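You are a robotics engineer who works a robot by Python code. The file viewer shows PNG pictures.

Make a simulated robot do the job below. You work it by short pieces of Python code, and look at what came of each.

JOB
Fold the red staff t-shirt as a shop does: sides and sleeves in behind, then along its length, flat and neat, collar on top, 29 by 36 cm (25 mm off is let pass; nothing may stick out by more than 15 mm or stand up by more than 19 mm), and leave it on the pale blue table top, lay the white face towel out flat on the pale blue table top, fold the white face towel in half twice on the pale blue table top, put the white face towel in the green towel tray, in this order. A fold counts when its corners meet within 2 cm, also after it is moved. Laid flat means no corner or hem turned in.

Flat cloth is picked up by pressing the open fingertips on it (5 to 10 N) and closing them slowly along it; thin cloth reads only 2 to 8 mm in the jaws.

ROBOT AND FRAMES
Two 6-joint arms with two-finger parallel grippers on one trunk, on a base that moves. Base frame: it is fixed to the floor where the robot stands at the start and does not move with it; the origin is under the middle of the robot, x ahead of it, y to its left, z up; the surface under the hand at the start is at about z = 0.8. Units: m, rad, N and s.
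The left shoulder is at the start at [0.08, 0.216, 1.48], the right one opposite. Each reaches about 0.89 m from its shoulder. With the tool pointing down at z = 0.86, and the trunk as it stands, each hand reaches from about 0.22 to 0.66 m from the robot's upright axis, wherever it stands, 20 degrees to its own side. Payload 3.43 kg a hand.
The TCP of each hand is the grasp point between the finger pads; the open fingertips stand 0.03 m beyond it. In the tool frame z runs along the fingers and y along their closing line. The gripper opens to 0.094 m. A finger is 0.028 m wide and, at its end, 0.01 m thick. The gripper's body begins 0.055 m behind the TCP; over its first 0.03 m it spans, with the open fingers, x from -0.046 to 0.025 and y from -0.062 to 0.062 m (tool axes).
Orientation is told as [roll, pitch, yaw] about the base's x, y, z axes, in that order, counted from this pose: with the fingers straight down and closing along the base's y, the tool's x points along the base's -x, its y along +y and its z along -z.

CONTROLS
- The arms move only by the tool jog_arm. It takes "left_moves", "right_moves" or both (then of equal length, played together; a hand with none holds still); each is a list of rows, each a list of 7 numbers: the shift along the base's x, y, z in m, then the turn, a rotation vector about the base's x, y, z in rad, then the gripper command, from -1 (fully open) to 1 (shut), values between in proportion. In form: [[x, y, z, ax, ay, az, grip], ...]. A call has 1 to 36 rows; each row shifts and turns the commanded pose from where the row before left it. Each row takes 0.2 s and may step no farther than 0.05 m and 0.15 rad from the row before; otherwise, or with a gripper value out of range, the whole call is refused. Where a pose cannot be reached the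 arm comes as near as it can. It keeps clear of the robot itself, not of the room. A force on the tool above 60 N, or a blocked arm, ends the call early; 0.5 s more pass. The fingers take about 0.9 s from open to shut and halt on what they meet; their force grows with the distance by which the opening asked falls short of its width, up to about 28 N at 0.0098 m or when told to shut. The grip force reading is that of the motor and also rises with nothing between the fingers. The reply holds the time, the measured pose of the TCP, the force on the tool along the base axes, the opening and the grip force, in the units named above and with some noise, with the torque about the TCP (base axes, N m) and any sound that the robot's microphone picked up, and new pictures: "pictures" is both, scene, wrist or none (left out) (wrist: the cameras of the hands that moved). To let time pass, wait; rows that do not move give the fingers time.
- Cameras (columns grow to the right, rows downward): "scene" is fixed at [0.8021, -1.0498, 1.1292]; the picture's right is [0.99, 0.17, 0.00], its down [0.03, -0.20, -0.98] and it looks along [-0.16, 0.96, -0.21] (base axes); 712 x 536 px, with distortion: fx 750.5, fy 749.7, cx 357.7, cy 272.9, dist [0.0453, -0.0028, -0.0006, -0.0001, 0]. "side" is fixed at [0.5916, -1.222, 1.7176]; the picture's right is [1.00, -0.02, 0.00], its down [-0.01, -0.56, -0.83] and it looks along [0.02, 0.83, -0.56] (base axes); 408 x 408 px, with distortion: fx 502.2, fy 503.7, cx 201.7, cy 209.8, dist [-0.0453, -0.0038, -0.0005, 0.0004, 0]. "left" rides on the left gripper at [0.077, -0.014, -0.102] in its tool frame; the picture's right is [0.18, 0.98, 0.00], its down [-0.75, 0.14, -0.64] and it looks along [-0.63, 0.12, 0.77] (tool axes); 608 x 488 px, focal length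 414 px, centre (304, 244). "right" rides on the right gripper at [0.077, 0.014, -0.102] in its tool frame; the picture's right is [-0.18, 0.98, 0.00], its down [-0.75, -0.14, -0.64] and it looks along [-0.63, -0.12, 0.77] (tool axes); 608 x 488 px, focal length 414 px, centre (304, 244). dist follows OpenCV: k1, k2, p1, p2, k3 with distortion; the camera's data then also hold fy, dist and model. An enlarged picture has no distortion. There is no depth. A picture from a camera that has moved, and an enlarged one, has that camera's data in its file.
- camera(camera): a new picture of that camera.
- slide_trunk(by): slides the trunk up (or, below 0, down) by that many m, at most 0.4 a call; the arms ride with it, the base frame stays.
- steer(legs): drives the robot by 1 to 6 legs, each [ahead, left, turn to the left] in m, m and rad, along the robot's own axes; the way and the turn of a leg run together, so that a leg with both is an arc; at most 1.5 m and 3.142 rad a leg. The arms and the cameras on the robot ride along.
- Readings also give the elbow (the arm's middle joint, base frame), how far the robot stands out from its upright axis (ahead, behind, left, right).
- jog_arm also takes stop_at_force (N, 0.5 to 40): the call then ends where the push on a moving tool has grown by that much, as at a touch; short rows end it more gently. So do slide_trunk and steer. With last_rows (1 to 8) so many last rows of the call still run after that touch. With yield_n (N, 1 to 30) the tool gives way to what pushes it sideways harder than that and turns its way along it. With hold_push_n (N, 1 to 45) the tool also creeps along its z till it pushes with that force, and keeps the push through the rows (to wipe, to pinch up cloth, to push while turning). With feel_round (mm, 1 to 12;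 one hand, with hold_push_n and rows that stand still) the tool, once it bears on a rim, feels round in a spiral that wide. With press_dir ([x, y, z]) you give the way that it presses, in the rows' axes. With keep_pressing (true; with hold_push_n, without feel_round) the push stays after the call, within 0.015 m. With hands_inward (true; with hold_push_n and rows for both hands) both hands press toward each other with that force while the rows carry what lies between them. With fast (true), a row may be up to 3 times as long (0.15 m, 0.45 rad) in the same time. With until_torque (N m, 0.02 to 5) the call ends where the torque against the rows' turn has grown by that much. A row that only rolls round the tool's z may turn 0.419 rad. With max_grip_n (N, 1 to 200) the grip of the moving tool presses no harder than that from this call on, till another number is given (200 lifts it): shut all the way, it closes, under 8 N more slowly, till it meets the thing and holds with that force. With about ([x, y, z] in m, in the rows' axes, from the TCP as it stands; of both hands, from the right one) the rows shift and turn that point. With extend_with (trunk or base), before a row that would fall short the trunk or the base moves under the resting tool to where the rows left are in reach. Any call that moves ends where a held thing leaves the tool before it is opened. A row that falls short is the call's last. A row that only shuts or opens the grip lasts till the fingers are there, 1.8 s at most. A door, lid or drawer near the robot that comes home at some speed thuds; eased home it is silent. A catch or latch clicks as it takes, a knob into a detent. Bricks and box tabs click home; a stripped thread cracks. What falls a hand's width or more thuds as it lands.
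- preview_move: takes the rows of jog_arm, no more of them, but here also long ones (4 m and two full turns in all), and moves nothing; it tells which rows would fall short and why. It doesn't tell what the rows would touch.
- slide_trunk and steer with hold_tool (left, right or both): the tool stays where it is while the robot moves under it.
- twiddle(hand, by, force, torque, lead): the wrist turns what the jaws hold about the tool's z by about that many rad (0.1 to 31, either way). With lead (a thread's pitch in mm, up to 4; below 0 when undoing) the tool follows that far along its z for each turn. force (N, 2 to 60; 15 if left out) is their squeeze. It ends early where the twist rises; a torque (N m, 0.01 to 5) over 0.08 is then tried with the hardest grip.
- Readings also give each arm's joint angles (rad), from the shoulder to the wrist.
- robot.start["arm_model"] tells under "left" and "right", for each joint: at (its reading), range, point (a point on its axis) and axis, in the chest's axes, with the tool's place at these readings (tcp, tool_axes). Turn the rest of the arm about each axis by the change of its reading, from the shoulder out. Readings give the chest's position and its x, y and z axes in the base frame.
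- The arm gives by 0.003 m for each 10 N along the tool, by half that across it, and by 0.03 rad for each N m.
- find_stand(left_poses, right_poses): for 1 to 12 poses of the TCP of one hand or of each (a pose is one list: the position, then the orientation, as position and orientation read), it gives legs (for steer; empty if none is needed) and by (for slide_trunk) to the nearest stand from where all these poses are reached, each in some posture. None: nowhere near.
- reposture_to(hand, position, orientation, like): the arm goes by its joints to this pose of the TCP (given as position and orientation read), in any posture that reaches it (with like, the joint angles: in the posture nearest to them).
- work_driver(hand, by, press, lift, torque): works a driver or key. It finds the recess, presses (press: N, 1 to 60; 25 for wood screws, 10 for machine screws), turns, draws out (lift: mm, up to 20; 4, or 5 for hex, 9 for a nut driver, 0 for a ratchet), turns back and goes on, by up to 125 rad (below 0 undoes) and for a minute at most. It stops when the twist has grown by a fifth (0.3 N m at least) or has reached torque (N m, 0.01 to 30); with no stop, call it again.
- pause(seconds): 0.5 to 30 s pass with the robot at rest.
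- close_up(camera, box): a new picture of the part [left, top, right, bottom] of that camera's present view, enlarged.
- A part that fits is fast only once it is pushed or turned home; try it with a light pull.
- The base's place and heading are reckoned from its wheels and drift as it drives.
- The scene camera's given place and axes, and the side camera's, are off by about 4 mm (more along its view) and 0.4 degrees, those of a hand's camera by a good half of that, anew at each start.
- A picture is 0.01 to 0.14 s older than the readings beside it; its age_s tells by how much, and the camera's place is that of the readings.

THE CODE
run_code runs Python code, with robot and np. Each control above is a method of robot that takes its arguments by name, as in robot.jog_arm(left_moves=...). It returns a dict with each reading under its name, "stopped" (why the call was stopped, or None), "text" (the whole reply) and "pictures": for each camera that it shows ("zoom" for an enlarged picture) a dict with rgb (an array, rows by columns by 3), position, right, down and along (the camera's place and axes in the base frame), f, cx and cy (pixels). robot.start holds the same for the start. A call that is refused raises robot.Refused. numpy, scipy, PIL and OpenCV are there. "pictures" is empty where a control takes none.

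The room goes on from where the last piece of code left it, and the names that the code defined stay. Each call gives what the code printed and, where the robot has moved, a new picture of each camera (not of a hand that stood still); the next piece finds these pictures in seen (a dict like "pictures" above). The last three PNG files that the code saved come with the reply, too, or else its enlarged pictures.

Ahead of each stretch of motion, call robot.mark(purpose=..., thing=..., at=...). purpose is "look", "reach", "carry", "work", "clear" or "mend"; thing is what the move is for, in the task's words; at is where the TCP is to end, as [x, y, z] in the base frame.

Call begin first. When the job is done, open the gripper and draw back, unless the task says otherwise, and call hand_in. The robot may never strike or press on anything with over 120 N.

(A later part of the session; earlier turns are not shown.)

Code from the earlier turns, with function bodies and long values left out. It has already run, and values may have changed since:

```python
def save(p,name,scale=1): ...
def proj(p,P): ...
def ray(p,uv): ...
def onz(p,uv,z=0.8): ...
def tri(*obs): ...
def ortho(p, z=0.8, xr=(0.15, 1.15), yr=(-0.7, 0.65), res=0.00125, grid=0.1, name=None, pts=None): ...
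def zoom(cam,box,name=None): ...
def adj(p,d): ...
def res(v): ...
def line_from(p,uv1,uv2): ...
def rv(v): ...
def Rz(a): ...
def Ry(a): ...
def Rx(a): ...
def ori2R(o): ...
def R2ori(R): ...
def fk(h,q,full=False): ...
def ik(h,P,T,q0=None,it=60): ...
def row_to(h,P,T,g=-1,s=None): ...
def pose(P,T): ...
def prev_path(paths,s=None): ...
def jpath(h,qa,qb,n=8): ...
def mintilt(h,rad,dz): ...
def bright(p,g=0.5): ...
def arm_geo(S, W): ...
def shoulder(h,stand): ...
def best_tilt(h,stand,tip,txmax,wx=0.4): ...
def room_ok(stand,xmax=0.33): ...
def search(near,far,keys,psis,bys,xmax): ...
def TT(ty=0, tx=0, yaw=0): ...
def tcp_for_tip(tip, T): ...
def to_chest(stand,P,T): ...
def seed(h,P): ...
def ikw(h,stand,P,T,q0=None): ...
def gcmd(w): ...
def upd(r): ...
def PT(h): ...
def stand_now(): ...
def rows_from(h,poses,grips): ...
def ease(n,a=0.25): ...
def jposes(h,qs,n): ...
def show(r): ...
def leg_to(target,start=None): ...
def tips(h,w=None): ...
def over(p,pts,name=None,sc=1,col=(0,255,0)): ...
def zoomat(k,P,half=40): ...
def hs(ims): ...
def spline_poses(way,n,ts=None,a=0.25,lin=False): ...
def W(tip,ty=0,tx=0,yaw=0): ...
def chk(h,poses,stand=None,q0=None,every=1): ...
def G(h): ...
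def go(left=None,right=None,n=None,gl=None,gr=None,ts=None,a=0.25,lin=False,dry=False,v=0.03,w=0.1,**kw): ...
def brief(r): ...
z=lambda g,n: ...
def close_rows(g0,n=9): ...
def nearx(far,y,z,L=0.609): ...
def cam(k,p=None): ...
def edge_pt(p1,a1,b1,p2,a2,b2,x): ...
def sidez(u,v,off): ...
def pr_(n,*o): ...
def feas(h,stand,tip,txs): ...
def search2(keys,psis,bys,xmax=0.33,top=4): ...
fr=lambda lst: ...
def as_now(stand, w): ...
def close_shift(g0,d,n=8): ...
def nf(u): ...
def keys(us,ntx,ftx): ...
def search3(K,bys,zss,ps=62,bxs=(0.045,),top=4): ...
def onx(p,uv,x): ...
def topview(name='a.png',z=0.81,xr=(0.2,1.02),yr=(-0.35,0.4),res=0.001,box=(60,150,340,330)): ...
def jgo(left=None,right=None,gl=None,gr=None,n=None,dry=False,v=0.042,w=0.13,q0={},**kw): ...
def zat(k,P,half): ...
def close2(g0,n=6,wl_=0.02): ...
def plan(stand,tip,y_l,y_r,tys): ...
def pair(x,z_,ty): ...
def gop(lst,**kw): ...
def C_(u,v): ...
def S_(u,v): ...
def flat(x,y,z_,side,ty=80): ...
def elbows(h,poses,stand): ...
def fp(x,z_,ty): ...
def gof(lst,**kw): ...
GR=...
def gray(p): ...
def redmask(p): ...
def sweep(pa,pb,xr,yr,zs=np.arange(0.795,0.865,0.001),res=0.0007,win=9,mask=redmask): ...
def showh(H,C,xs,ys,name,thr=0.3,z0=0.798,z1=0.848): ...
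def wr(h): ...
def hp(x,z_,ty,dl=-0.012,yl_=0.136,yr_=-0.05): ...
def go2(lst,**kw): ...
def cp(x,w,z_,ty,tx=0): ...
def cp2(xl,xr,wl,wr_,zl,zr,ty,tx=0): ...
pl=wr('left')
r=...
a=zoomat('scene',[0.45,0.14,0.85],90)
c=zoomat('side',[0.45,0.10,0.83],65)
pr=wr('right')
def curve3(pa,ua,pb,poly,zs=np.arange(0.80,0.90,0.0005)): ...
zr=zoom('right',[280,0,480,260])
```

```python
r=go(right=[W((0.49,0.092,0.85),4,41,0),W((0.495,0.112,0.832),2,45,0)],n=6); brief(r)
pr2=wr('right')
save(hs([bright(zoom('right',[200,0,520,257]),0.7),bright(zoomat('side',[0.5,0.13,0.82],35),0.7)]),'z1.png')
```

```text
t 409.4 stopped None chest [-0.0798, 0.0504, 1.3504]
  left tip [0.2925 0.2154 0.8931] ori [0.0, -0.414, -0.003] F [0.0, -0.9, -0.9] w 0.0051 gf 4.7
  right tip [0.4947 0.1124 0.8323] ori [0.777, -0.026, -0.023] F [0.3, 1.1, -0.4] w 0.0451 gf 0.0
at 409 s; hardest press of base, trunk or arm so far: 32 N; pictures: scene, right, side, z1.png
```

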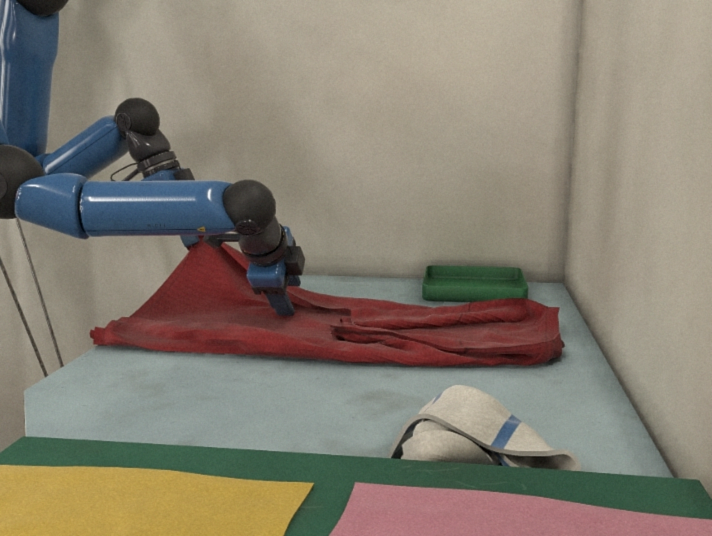

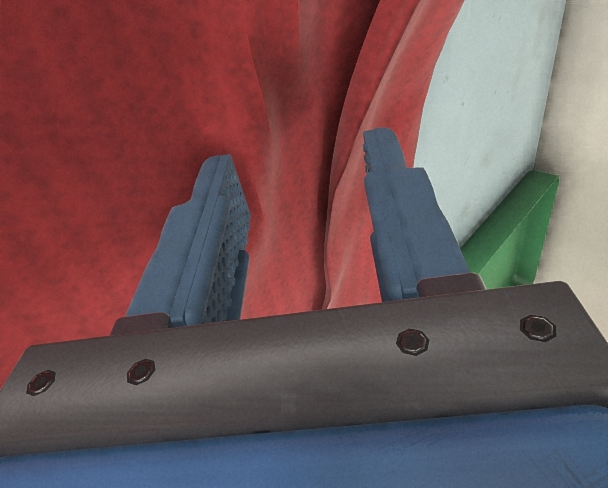

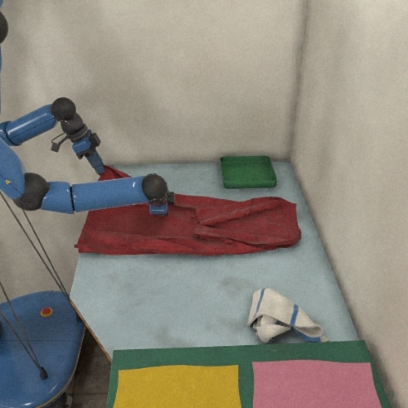

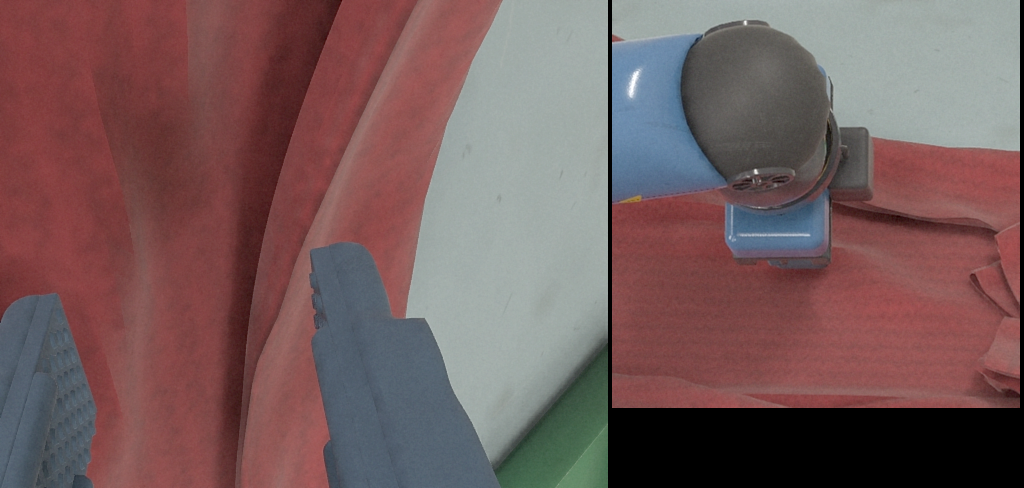

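```python
poly2=[(379,0),(355,65),(340,120),(331,175),(327,230),(326,280),(327,305)]
print(curve3(a,[(380,285),(420,312),(470,337),(520,350),(570,350)],pr2,poly2))
print(curve3(a,[(380,300),(420,323),(470,343),(520,356),(570,359)],pr2,poly2))
print(curve3(pr2,poly2,pr,[(402,0),(380,55),(363,110),(353,170),(349,225),(338,247)]))
print(pr['position'],pr2['position']); print(np.array(tips('right')).round(4))
```

```text
[[0.4661 0.1288 0.845  0.2097]
 [0.4853 0.141  0.8275 0.615 ]
 [0.5119 0.148  0.8125 0.563 ]
 [0.5414 0.1433 0.8075 0.5551]
 [0.5724 0.1293 0.8125 0.5758]]
[[0.4551 0.167  0.827  0.324 ]
 [0.4794 0.163  0.8155 0.4253]
 [0.5096 0.1575 0.8065 0.1648]
 [0.5398 0.1508 0.802  0.1893]
 [0.5707 0.1381 0.805  0.452 ]]
[[0.4428 0.1336 0.855  5.7224]
 [0.4806 0.1742 0.8075 0.0367]
 [0.5015 0.1618 0.806  0.0902]
 [0.5169 0.1413 0.816  0.3014]
 [0.539  0.129  0.8205 0.0622]
 [0.569  0.1228 0.8195 0.0631]
 [0.5781 0.1156 0.825  0.0942]]
[0.3803 0.0031 0.9868] [0.4135 0.0322 0.9353]
[[0.5083 0.096  0.8172]
 [0.4813 0.0966 0.8165]
 [0.5083 0.0889 0.8102]
 [0.4813 0.0895 0.8095]
 [0.5082 0.1282 0.8488]
 [0.4812 0.1288 0.8481]
 [0.5082 0.1353 0.8558]
 [0.4812 0.1359 0.8551]]
at 409 s; hardest press of base, trunk or arm so far: 32 N; pictures: none, as the robot has not moved
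```

```python
r=go(right=[W((0.508,0.135,0.838),2,34,0),W((0.515,0.147,0.8185),1,25,0)],gr=gcmd(0.04),n=7); brief(r)
save(bright(zoom('right',[190,40,470,265]),0.7),'z1.png')
```

```text
t 411.4 stopped None chest [-0.08, 0.0502, 1.3504]
  left tip [0.2923 0.2153 0.8932] ori [0.0, -0.414, -0.003] F [0.0, -0.8, -0.9] w 0.0051 gf 4.2
  right tip [0.5153 0.1471 0.8182] ori [0.44, -0.019, -0.007] F [2.9, 2.0, 0.0] w 0.0402 gf 0.1
at 411 s; hardest press of base, trunk or arm so far: 32 N; pictures: scene, right, side, z1.png
```

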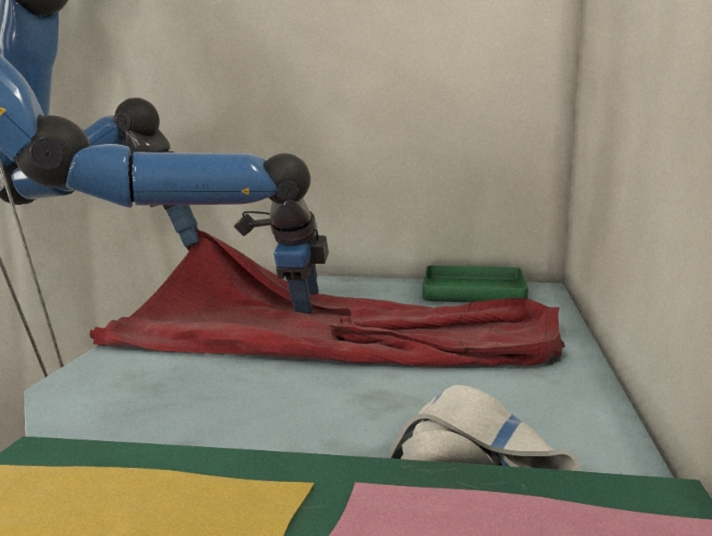

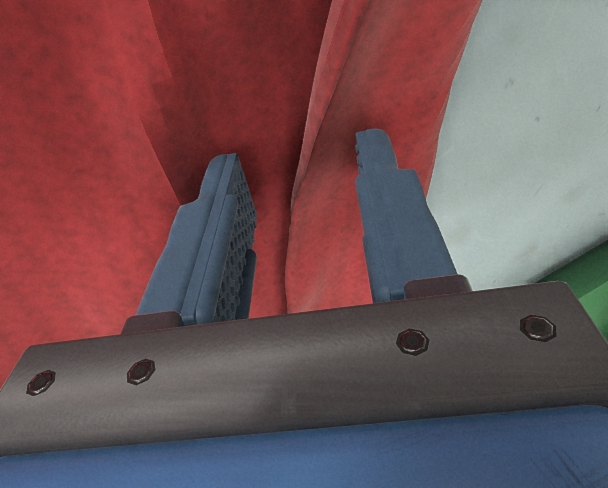

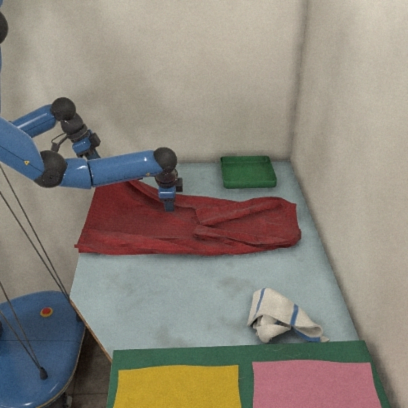

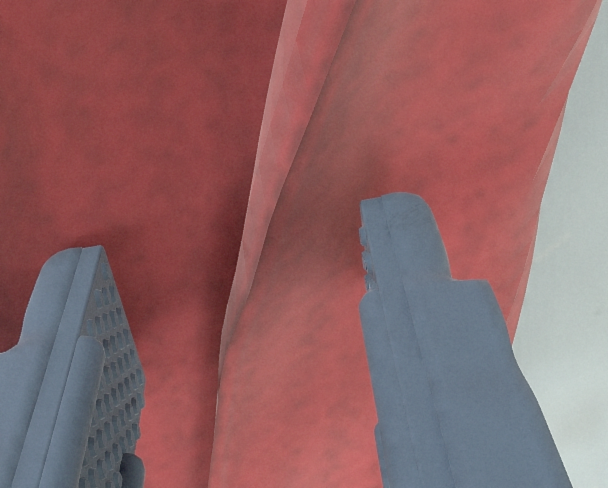

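```python
rows=[[0,0.005,-0.003,0,0,0,gcmd(0.028)],[0,0.004,-0.002,0,0,0,gcmd(0.018)],[0,0.002,0,0,0,0,gcmd(0.0125)],[0,0.002,0,0,0,0,1.0],[0,0,0,0,0,0,1.0]]
r=upd(robot.jog_arm(right_moves=rows)); GR['right']=1.0; brief(r)
if r['right_gripper_width']>0.0012:
    r=go(right=[W((0.515,0.156,0.835),1,25,0),W((0.515,0.145,0.855),2,27,0)],left=[W((0.288,0.195,0.895),23,0,0),W((0.282,0.165,0.895),23,0,0)],n=6); brief(r)
a=zoomat('scene',[0.47,0.14,0.85],90); c=zoomat('side',[0.47,0.10,0.83],65)
save(hs([bright(a,0.7),bright(c,0.7)]),'z2.png')
```

```text
t 412.5 stopped None chest [-0.0799, 0.0503, 1.3505]
  left tip [0.2924 0.2154 0.8932] ori [0.0, -0.414, -0.003] F [0.2, -0.8, -1.0] w 0.0051 gf 4.7
  right tip [0.5151 0.1602 0.8136] ori [0.44, -0.017, -0.005] F [1.0, 0.2, -0.4] w 0.0022 gf 27.6
t 414.5 stopped None chest [-0.0796, 0.0503, 1.3504]
  left tip [0.2821 0.1654 0.8943] ori [0.0, -0.403, 0.007] F [-1.3, 0.6, -2.5] w 0.0051 gf 4.6
  right tip [0.515  0.1443 0.855 ] ori [0.473, -0.03, -0.017] F [1.5, 3.6, -2.3] w 0.0022 gf 27.9
at 415 s; hardest press of base, trunk or arm so far: 32 N; pictures: scene, right, left, side, z2.png
```

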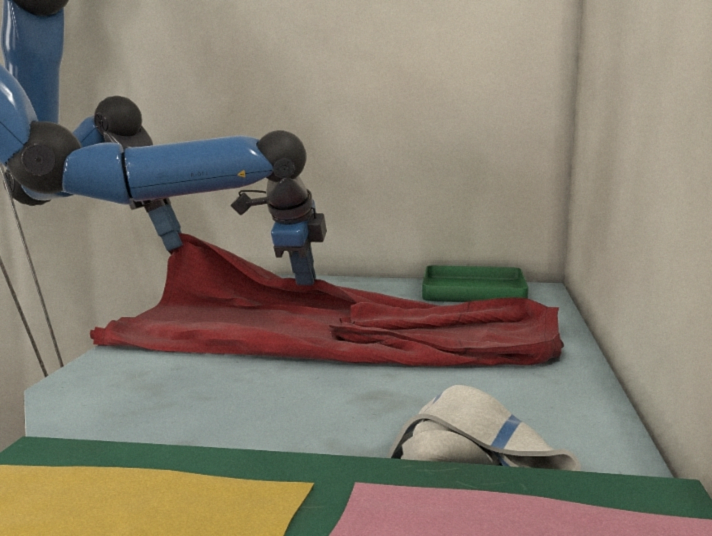

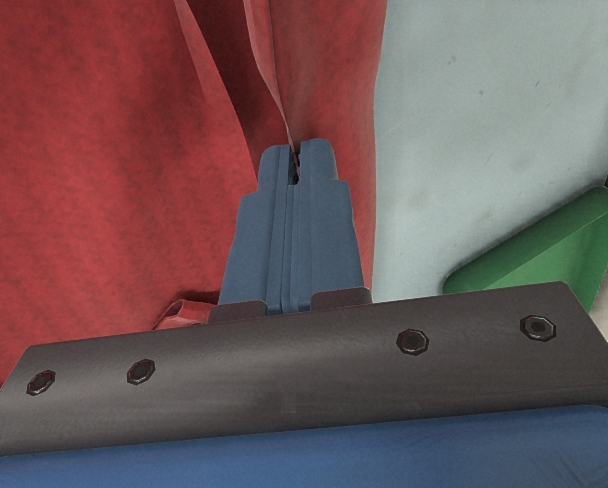

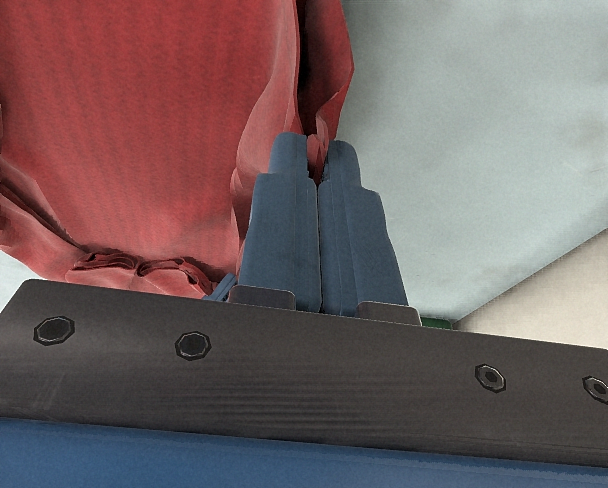

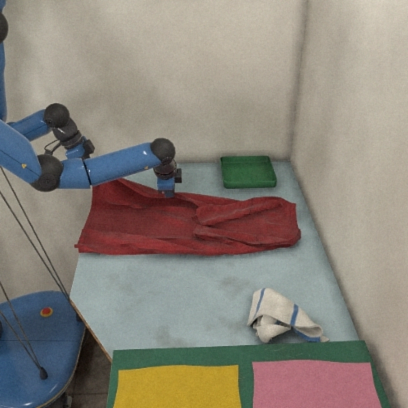

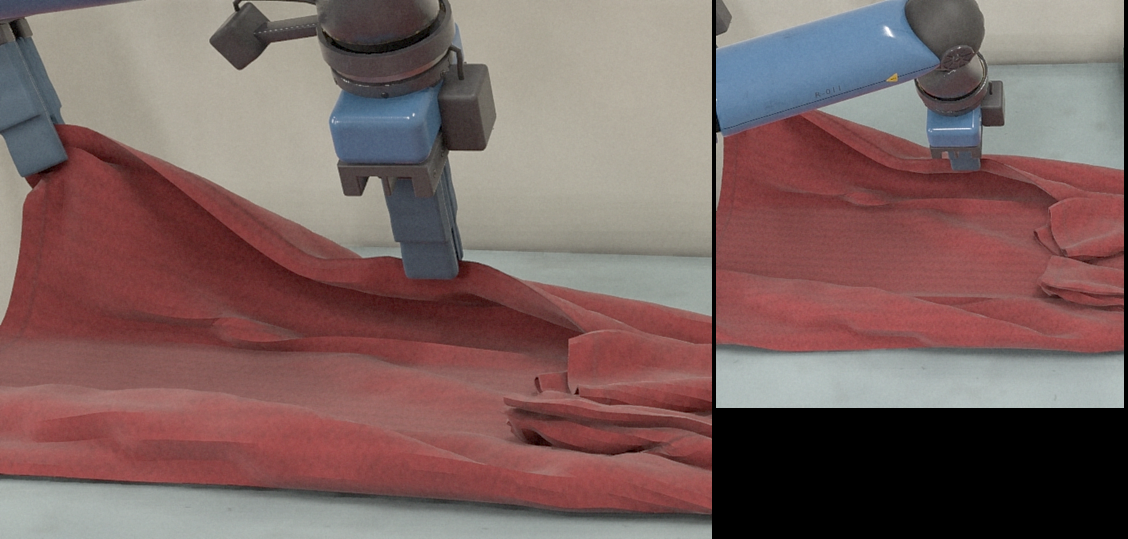

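```python
robot.mark(purpose='work',thing='fold the left side of the red staff t-shirt in',at=[0.525,0.08,0.843])
r=go(right=[W((0.521,0.122,0.860),2,32,0),W((0.525,0.099,0.842),2,37,0),W((0.527,0.090,0.8185),2,40,0)],left=[W((0.273,0.133,0.879),22,-2,0),W((0.266,0.103,0.848),19,-4,0),W((0.264,0.089,0.816),12,-4,0)],n=11); brief(r)
a=zoomat('scene',[0.47,0.10,0.83],90); c=zoomat('side',[0.47,0.10,0.83],65)
save(hs([bright(a,0.7),bright(c,0.7)]),'z2.png')
```

```text
t 417.4 stopped None chest [-0.0795, 0.0502, 1.3504]
  left tip [0.2642 0.0888 0.8167] ori [-0.07, -0.208, 0.007] F [0.6, -1.2, 1.5] w 0.0051 gf 4.7
  right tip [0.5273 0.0905 0.8183] ori [0.695, -0.028, -0.023] F [1.0, 1.6, 1.6] w 0.0022 gf 27.8
at 418 s; hardest press of base, trunk or arm so far: 32 N; pictures: scene, right, left, side, z2.png
```

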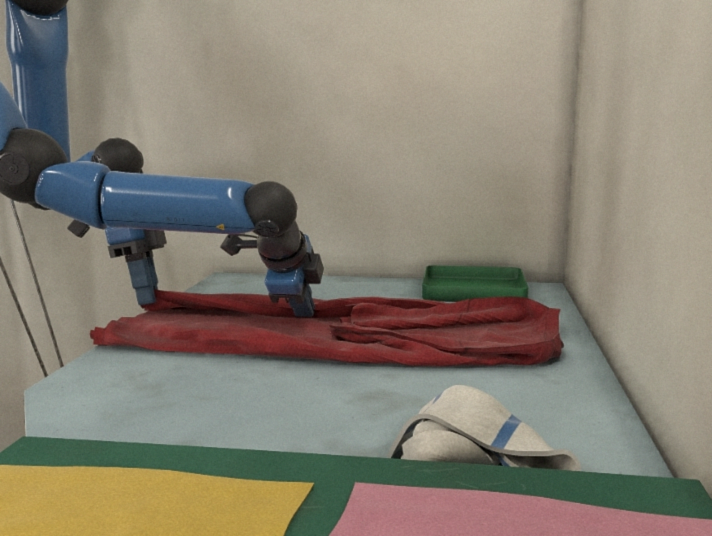

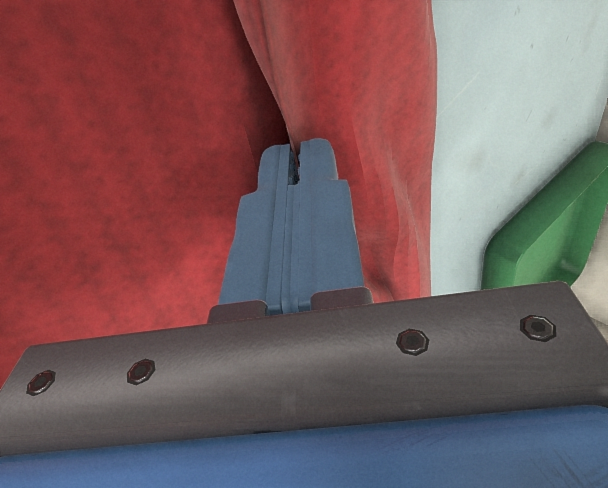

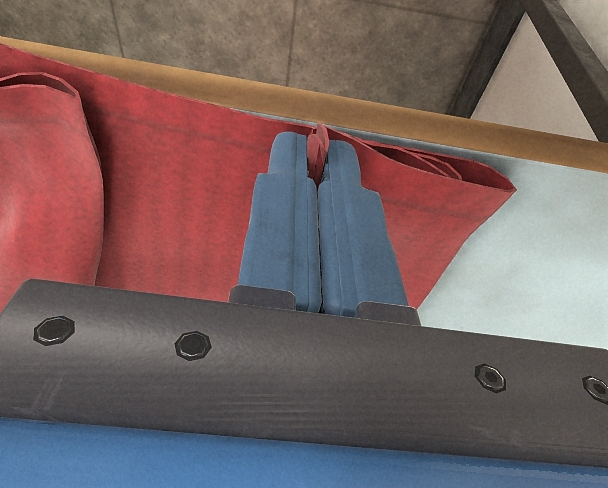

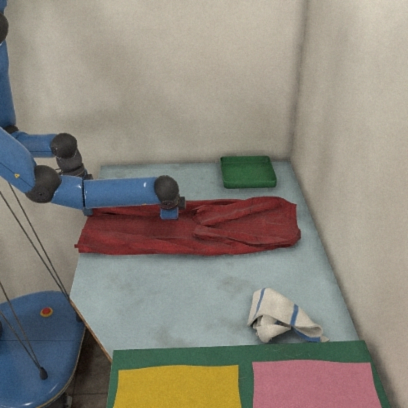

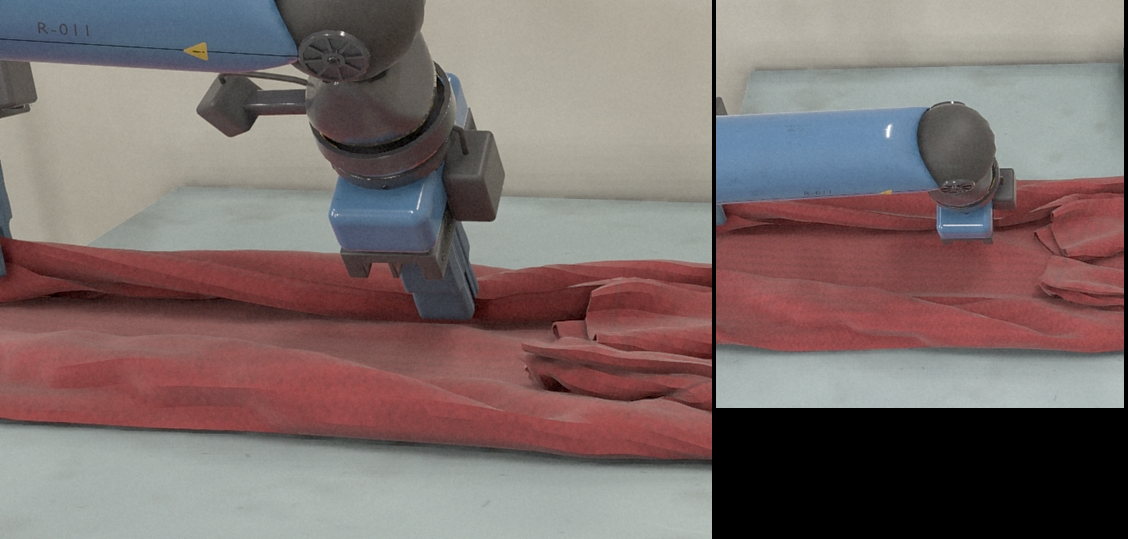

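```python
pr=wr('right'); pl=wr('left')
print([onz(pr,u,0.812).round(3) for u in [(432,0),(436,70),(432,190),(430,290)]],[onz(pl,u,0.807).round(3) for u in [(515,190),(470,240),(420,305)]])
robot.mark(purpose='work',thing='press the side folds of the red staff t-shirt flat',at=[0.30,0.155,0.835])
r=upd(robot.jog_arm(left_moves=z(gcmd(0.02),1))); GR['left']=gcmd(0.02)
r=go(left=[W((0.268,0.075,0.816),10,-4,0),W((0.275,0.085,0.845),15,-4,-15),W((0.31,0.14,0.858),14,-3,-60),W((0.315,0.155,0.85),10,-2,-90)],gl=([0,0.3,1],[GR['left'],GR['left'],gcmd(0.034)]),ts=[0,0.14,0.34,0.72,1],w=0.145); brief(r)
pl=wr('left')
save(ortho(pl,z=0.81,xr=(0.22,0.50),yr=(0.0,0.22),res=0.0005,grid=0.02),'z3.png')
```

```text
[array([0.493, 0.173, 0.812]), array([0.522, 0.177, 0.812]), array([0.587, 0.176, 0.812]), array([0.672, 0.176, 0.812])] [array([0.261, 0.171, 0.807]), array([0.294, 0.169, 0.807]), array([0.354, 0.17 , 0.807])]
t 423.7 stopped None chest [-0.0798, 0.0503, 1.3504]
  left tip [0.3142 0.1545 0.8504] ori [0.176, -0.04, -1.569] F [0.9, -0.6, 0.2] w 0.034 gf 0.1
  right tip [0.5273 0.0906 0.8183] ori [0.695, -0.028, -0.023] F [1.0, 1.5, 1.7] w 0.0022 gf 28.4
at 424 s; hardest press of base, trunk or arm so far: 32 N; pictures: scene, left, side, z3.png
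```

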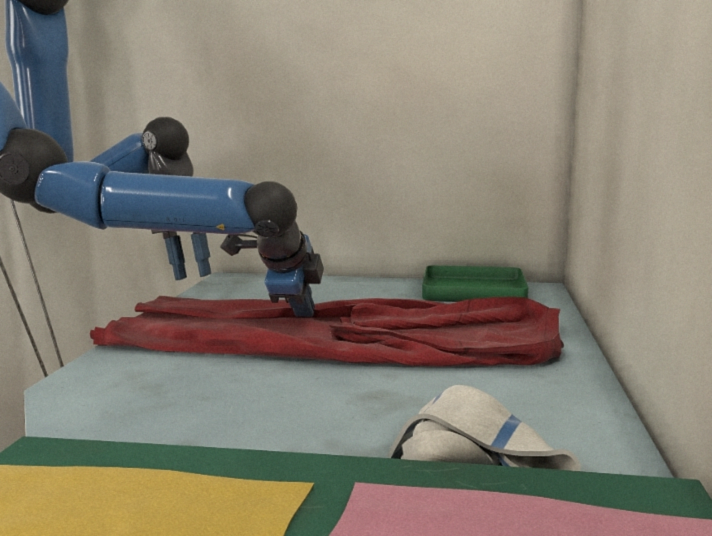

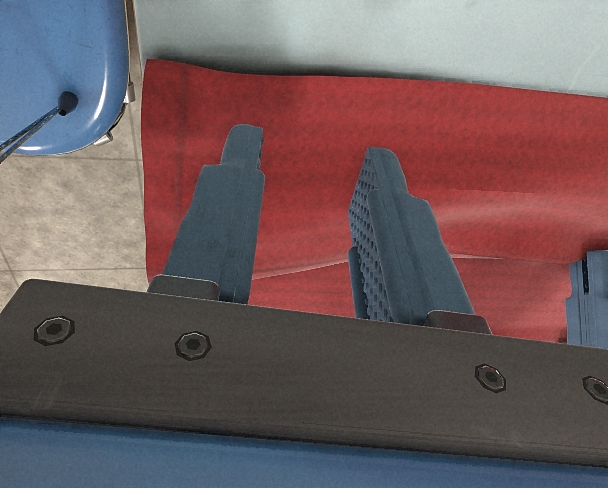

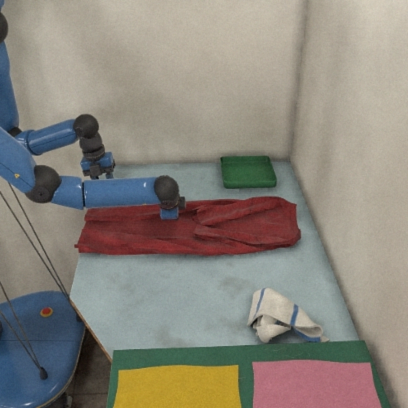

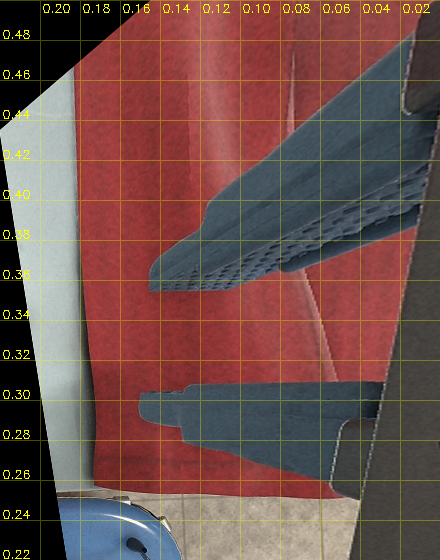

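```python
def run(L=None,R=None,gl=None,gr=None,dry=False,**kw):
    args={}; n=max(len(L or []),len(R or []))
    for h,ps,g in (('left',L,gl),('right',R,gr)):
        if ps is None: continue
        ps=list(ps)+[ps[-1]]*(n-len(ps))
        g=GR[h] if g is None else g
        gs=[g]*n if np.isscalar(g) else list(g)+[g[-1]]*(n-len(g))
        args[h+'_moves']=rows_from(h,ps,gs)
    tx=robot.preview_move(**args)['text']
    if dry or 'every row' not in tx: print('n',n,tx); return None
    r=upd(robot.jog_arm(**args,**kw))
    for k in args: GR[k[:-6]]=args[k][-1][6]
    return r
def stamps(pts,ty,tx,yaw,up=0.03,last_up=True):
    # pts: (x,y,z) of the fingertips at the bottom of each press
    ps=[]
    for i,p in enumerate(pts):
        p=np.array(p,float); t=ty[i] if np.iterable(ty) else ty
        if i:
            q=np.array(pts[i-1],float); t0=ty[i-1] if np.iterable(ty) else ty
            m=max(2,int(np.ceil(np.linalg.norm((p-q)[:2])/0.046)))
            for k in range(1,m+1): ps.append(W(q+(p-q)*k/m+[0,0,up if k<m else up*0.85],t0+(t-t0)*k/m,tx,yaw))
        ps+=[W(p+[0,0,0.008],t,tx,yaw),W(p,t,tx,yaw),W(p,t,tx,yaw)]
        if i<len(pts)-1 or last_up: ps.append(W(p+[0,0,up*0.7],t,tx,yaw))
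    return ps
r=upd(robot.jog_arm(right_moves=z(gcmd(0.0135),1))); GR['right']=gcmd(0.0135)
L=[W((0.314,0.157,0.832),5,-1,-90)]+stamps([(0.314,0.158,0.803),(0.402,0.163,0.803),(0.49,0.163,0.803)],0,0,-90)
R=spline_poses([PT('right'),W((0.526,0.068,0.826),2,38,2),W((0.48,-0.01,0.868),6,22,40),W((0.42,-0.085,0.868),8,6,90)],len(L),ts=[0,0.14,0.55,1],a=0.15)
r=run(L,R,gr=list(np.interp(np.arange(len(L)),[0,4,12],[GR['right'],GR['right'],gcmd(0.034)]))); brief(r)
a=zoomat('scene',[0.45,0.04,0.83],90); c=zoomat('side',[0.45,0.04,0.83],65)
save(hs([bright(a,0.7),bright(c,0.7)]),'z2.png')
pr=wr('right'); save(ortho(pr,z=0.812,xr=(0.22,0.62),yr=(-0.14,0.1),res=0.0005,grid=0.02),'z3.png')
```

```text
t 428.7 stopped None chest [-0.0797, 0.0503, 1.3504]
  left tip [0.4899 0.1631 0.8238] ori [-0.004, 0.007, -1.567] F [2.7, -1.3, 0.3] w 0.034 gf 0.0
  right tip [ 0.4199 -0.0852  0.8684] ori [-0.138, -0.103, 1.573] F [1.4, 2.4, -3.0] w 0.034 gf 0.1
at 429 s; hardest press of base, trunk or arm so far: 32 N; pictures: scene, right, left, side, z2.png, z3.png
```

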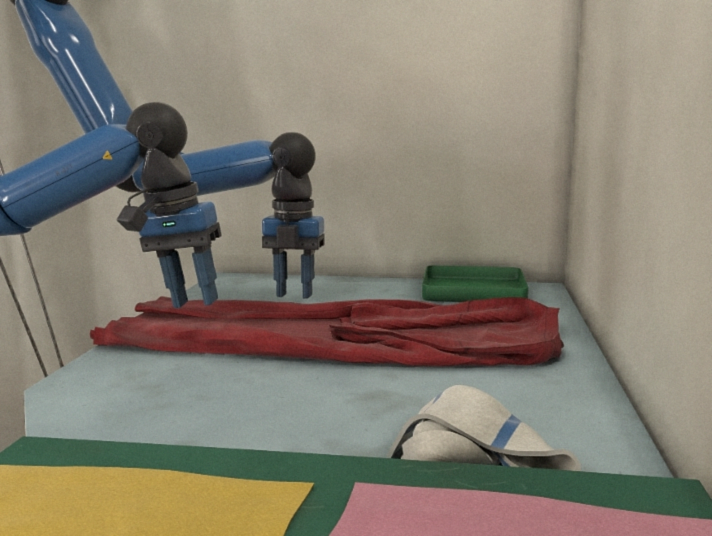

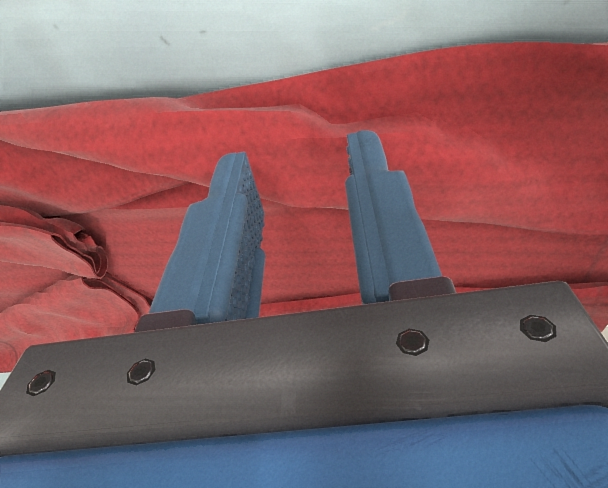

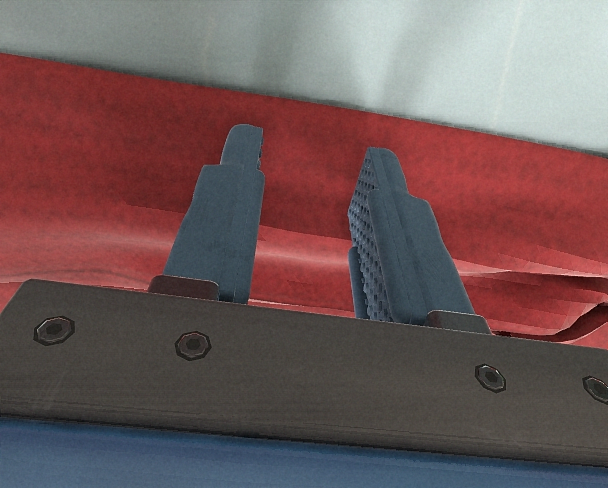

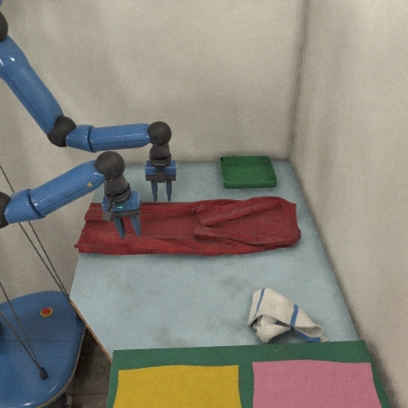

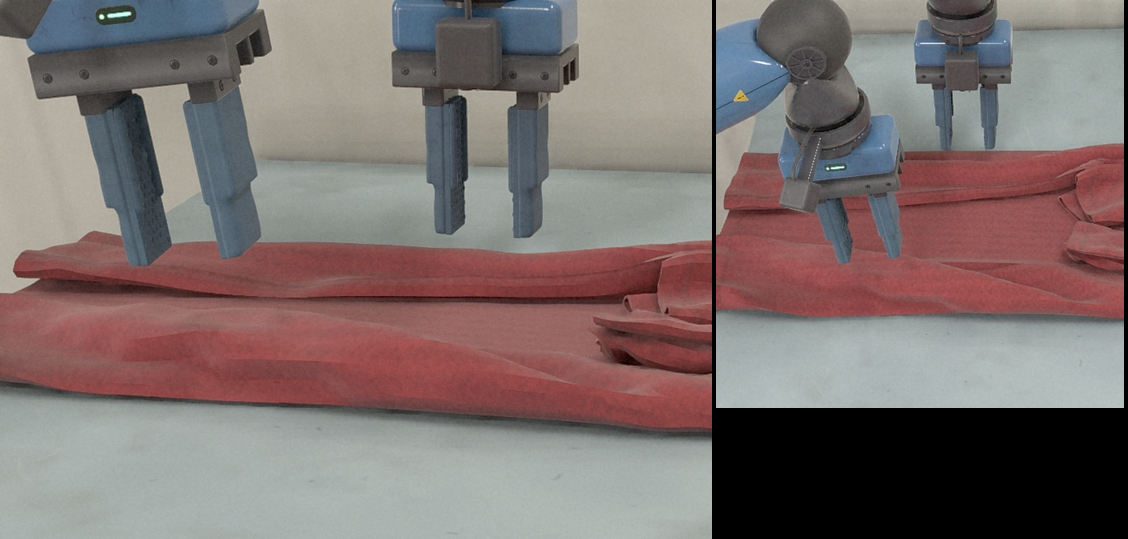

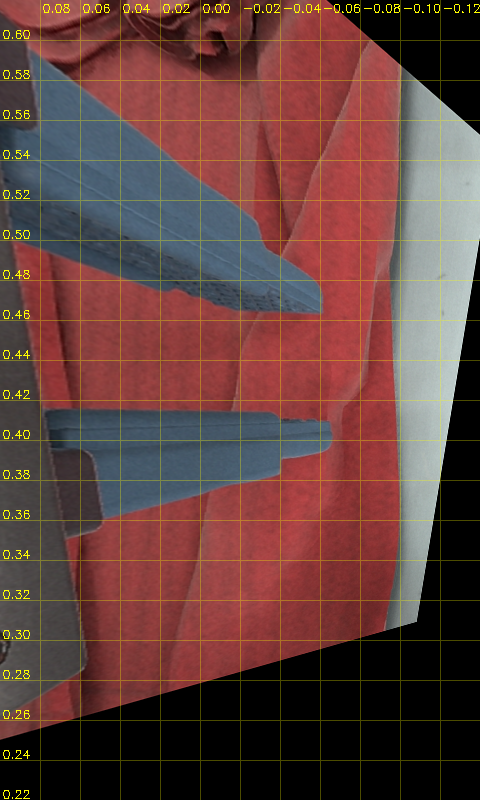

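```python
robot.mark(purpose='mend',thing='right side flap of the red staff t-shirt',at=[0.45,0.0,0.845])
r=go(left=[W((0.48,0.12,0.858),4,-12,-60),W((0.455,0.02,0.858),3,-30,0)],right=[W((0.40,-0.10,0.868),8,10,90),W((0.385,-0.115,0.868),8,16,90)],gl=gcmd(0.04),w=0.145,ts=[0,0.38,1]); brief(r)
pl=wr('left'); pr=wr('right')
save(hs([bright(zoom('left',[150,0,470,257]),0.7),ortho(pl,z=0.812,xr=(0.38,0.62),yr=(-0.12,0.08),res=0.0005,grid=0.02),ortho(pr,z=0.812,xr=(0.38,0.62),yr=(-0.12,0.08),res=0.0005,grid=0.02)]),'z1.png')
```

```text
t 432.4 stopped None chest [-0.0799, 0.0502, 1.3504]
  left tip [0.4545 0.0204 0.8578] ori [-0.518, -0.051, 0.024] F [1.6, 1.1, 0.2] w 0.0402 gf 0.1
  right tip [ 0.3852 -0.1145  0.8681] ori [-0.143, -0.283, 1.567] F [0.7, 1.7, -0.2] w 0.034 gf 0.1
at 432 s; hardest press of base, trunk or arm so far: 32 N; pictures: scene, right, left, side, z1.png
```

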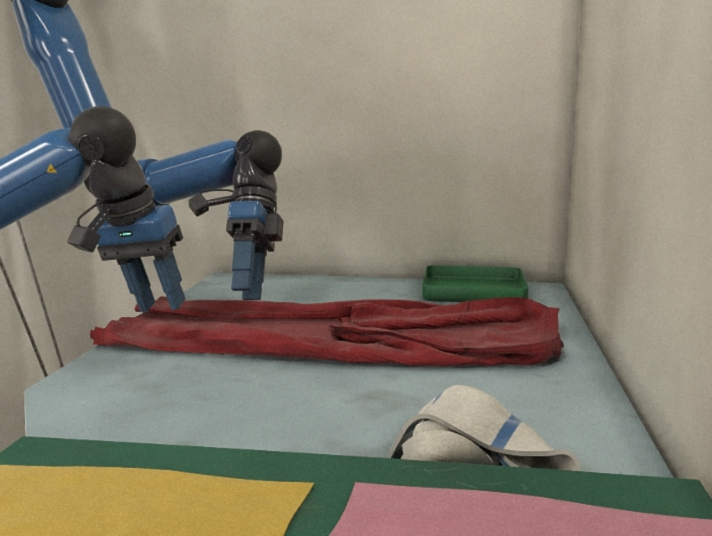

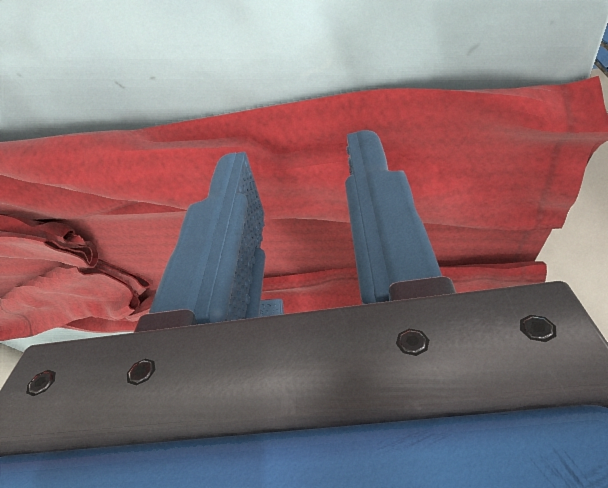

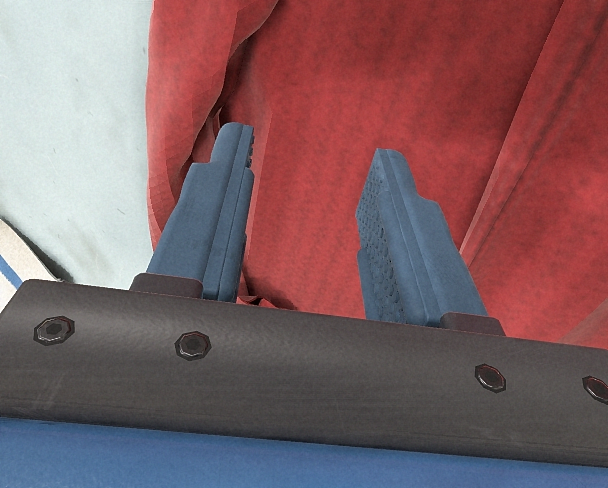

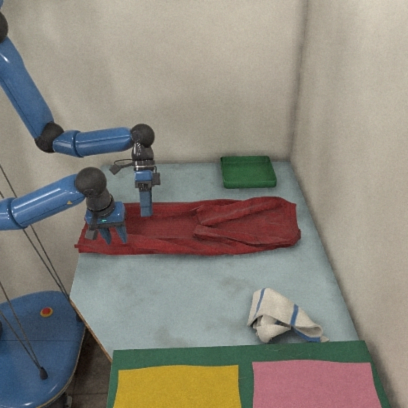

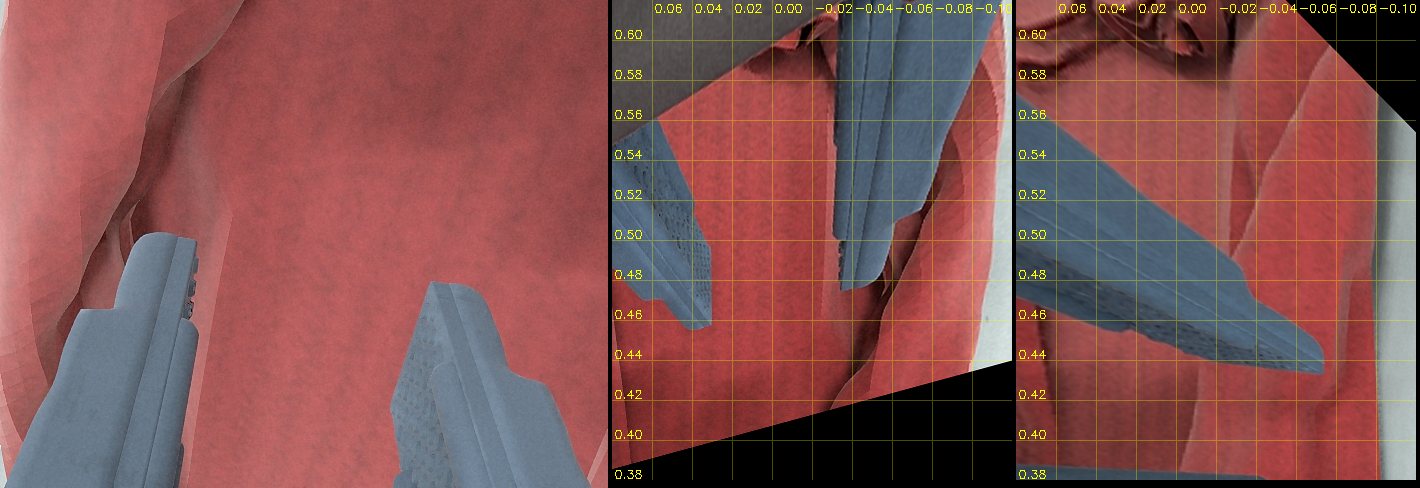

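```python
r=go(left=[W((0.444,-0.015,0.842),2,-26,0),W((0.44,-0.032,0.8185),2,-25,0)],right=[W((0.38,-0.09,0.84),3,14,90),W((0.38,-0.076,0.8025),0,13,90)],n=8); brief(r)
k0=zoom('left',[190,40,470,265])
rows=[[0,-0.004,-0.001,0,0,0,gcmd(0.028)],[0,-0.003,-0.001,0,0,0,gcmd(0.018)],[0,-0.001,0,0,0,0,gcmd(0.0125)],[0,-0.001,0,0,0,0,1.0],[0,0,0,0,0,0,1.0]]
save(bright(k0,0.7),'z1.png')
```

```text
t 434.5 stopped None chest [-0.0801, 0.0502, 1.3505]
  left tip [ 0.4402 -0.0323  0.819 ] ori [-0.442, -0.032, 0.017] F [1.8, 0.2, 3.4] w 0.0402 gf 0.0
  right tip [ 0.3797 -0.0763  0.8031] ori [0.002, -0.227, 1.567] F [1.5, -0.2, 0.6] w 0.034 gf 0.1
at 435 s; hardest press of base, trunk or arm so far: 32 N; pictures: scene, right, left, side, z1.png
```

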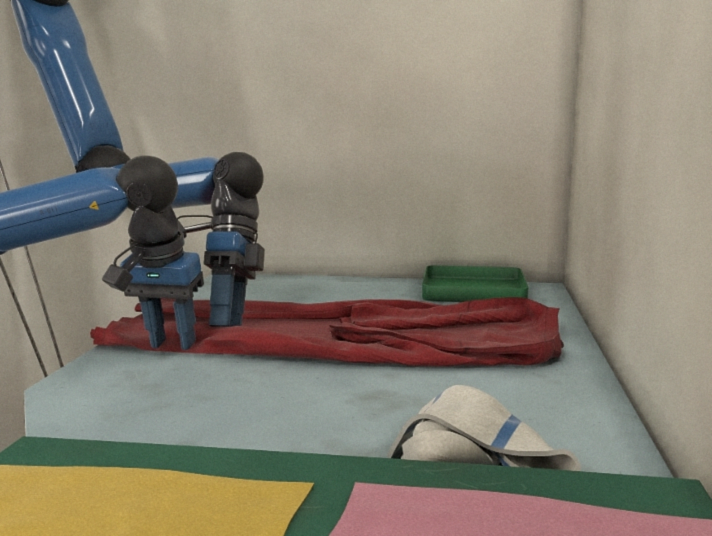

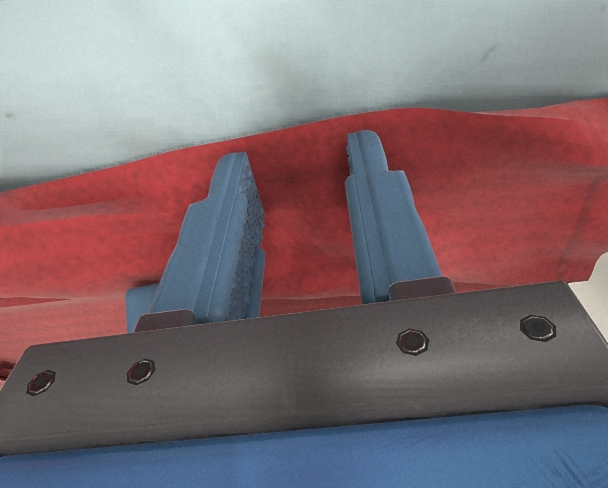

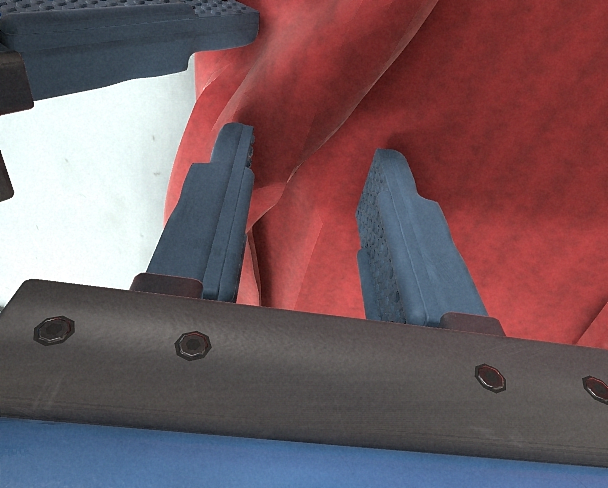

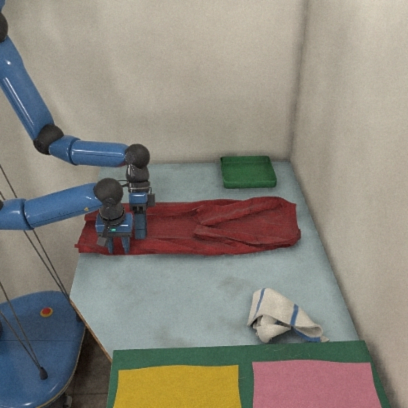

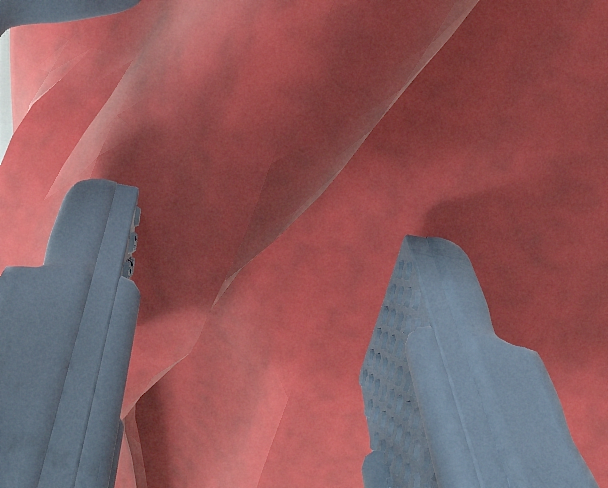

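```python
r=upd(robot.jog_arm(left_moves=rows)); GR['left']=1.0; brief(r)
if r['left_gripper_width']>0.0012:
    r=go(left=[W((0.44,-0.040,0.835),2,-25,0),W((0.438,-0.036,0.853),2,-25,0)],n=5); brief(r)
a=zoomat('scene',[0.48,-0.03,0.83],55); c=zoomat('side',[0.48,-0.03,0.83],40)
save(hs([bright(zoom('left',[150,60,470,317]),0.7),bright(a,0.7),bright(c,0.7)]),'z2.png')
```

```text
t 435.7 stopped None chest [-0.0799, 0.0502, 1.3504]
  left tip [ 0.4408 -0.0411  0.8163] ori [-0.442, -0.032, 0.016] F [1.0, 0.5, 2.4] w 0.0024 gf 28.4
  right tip [ 0.3797 -0.0763  0.803 ] ori [0.002, -0.227, 1.567] F [1.4, -0.1, 0.8] w 0.034 gf 0.0
t 437.5 stopped None chest [-0.0798, 0.0502, 1.3504]
  left tip [ 0.438  -0.0357  0.8537] ori [-0.442, -0.032, 0.017] F [1.9, -1.2, 0.0] w 0.0024 gf 28.1
  right tip [ 0.3799 -0.0762  0.803 ] ori [0.002, -0.229, 1.567] F [1.9, 0.3, 0.7] w 0.034 gf 0.1
at 439 s; hardest press of base, trunk or arm so far: 32 N; pictures: scene, left, side, z2.png
```

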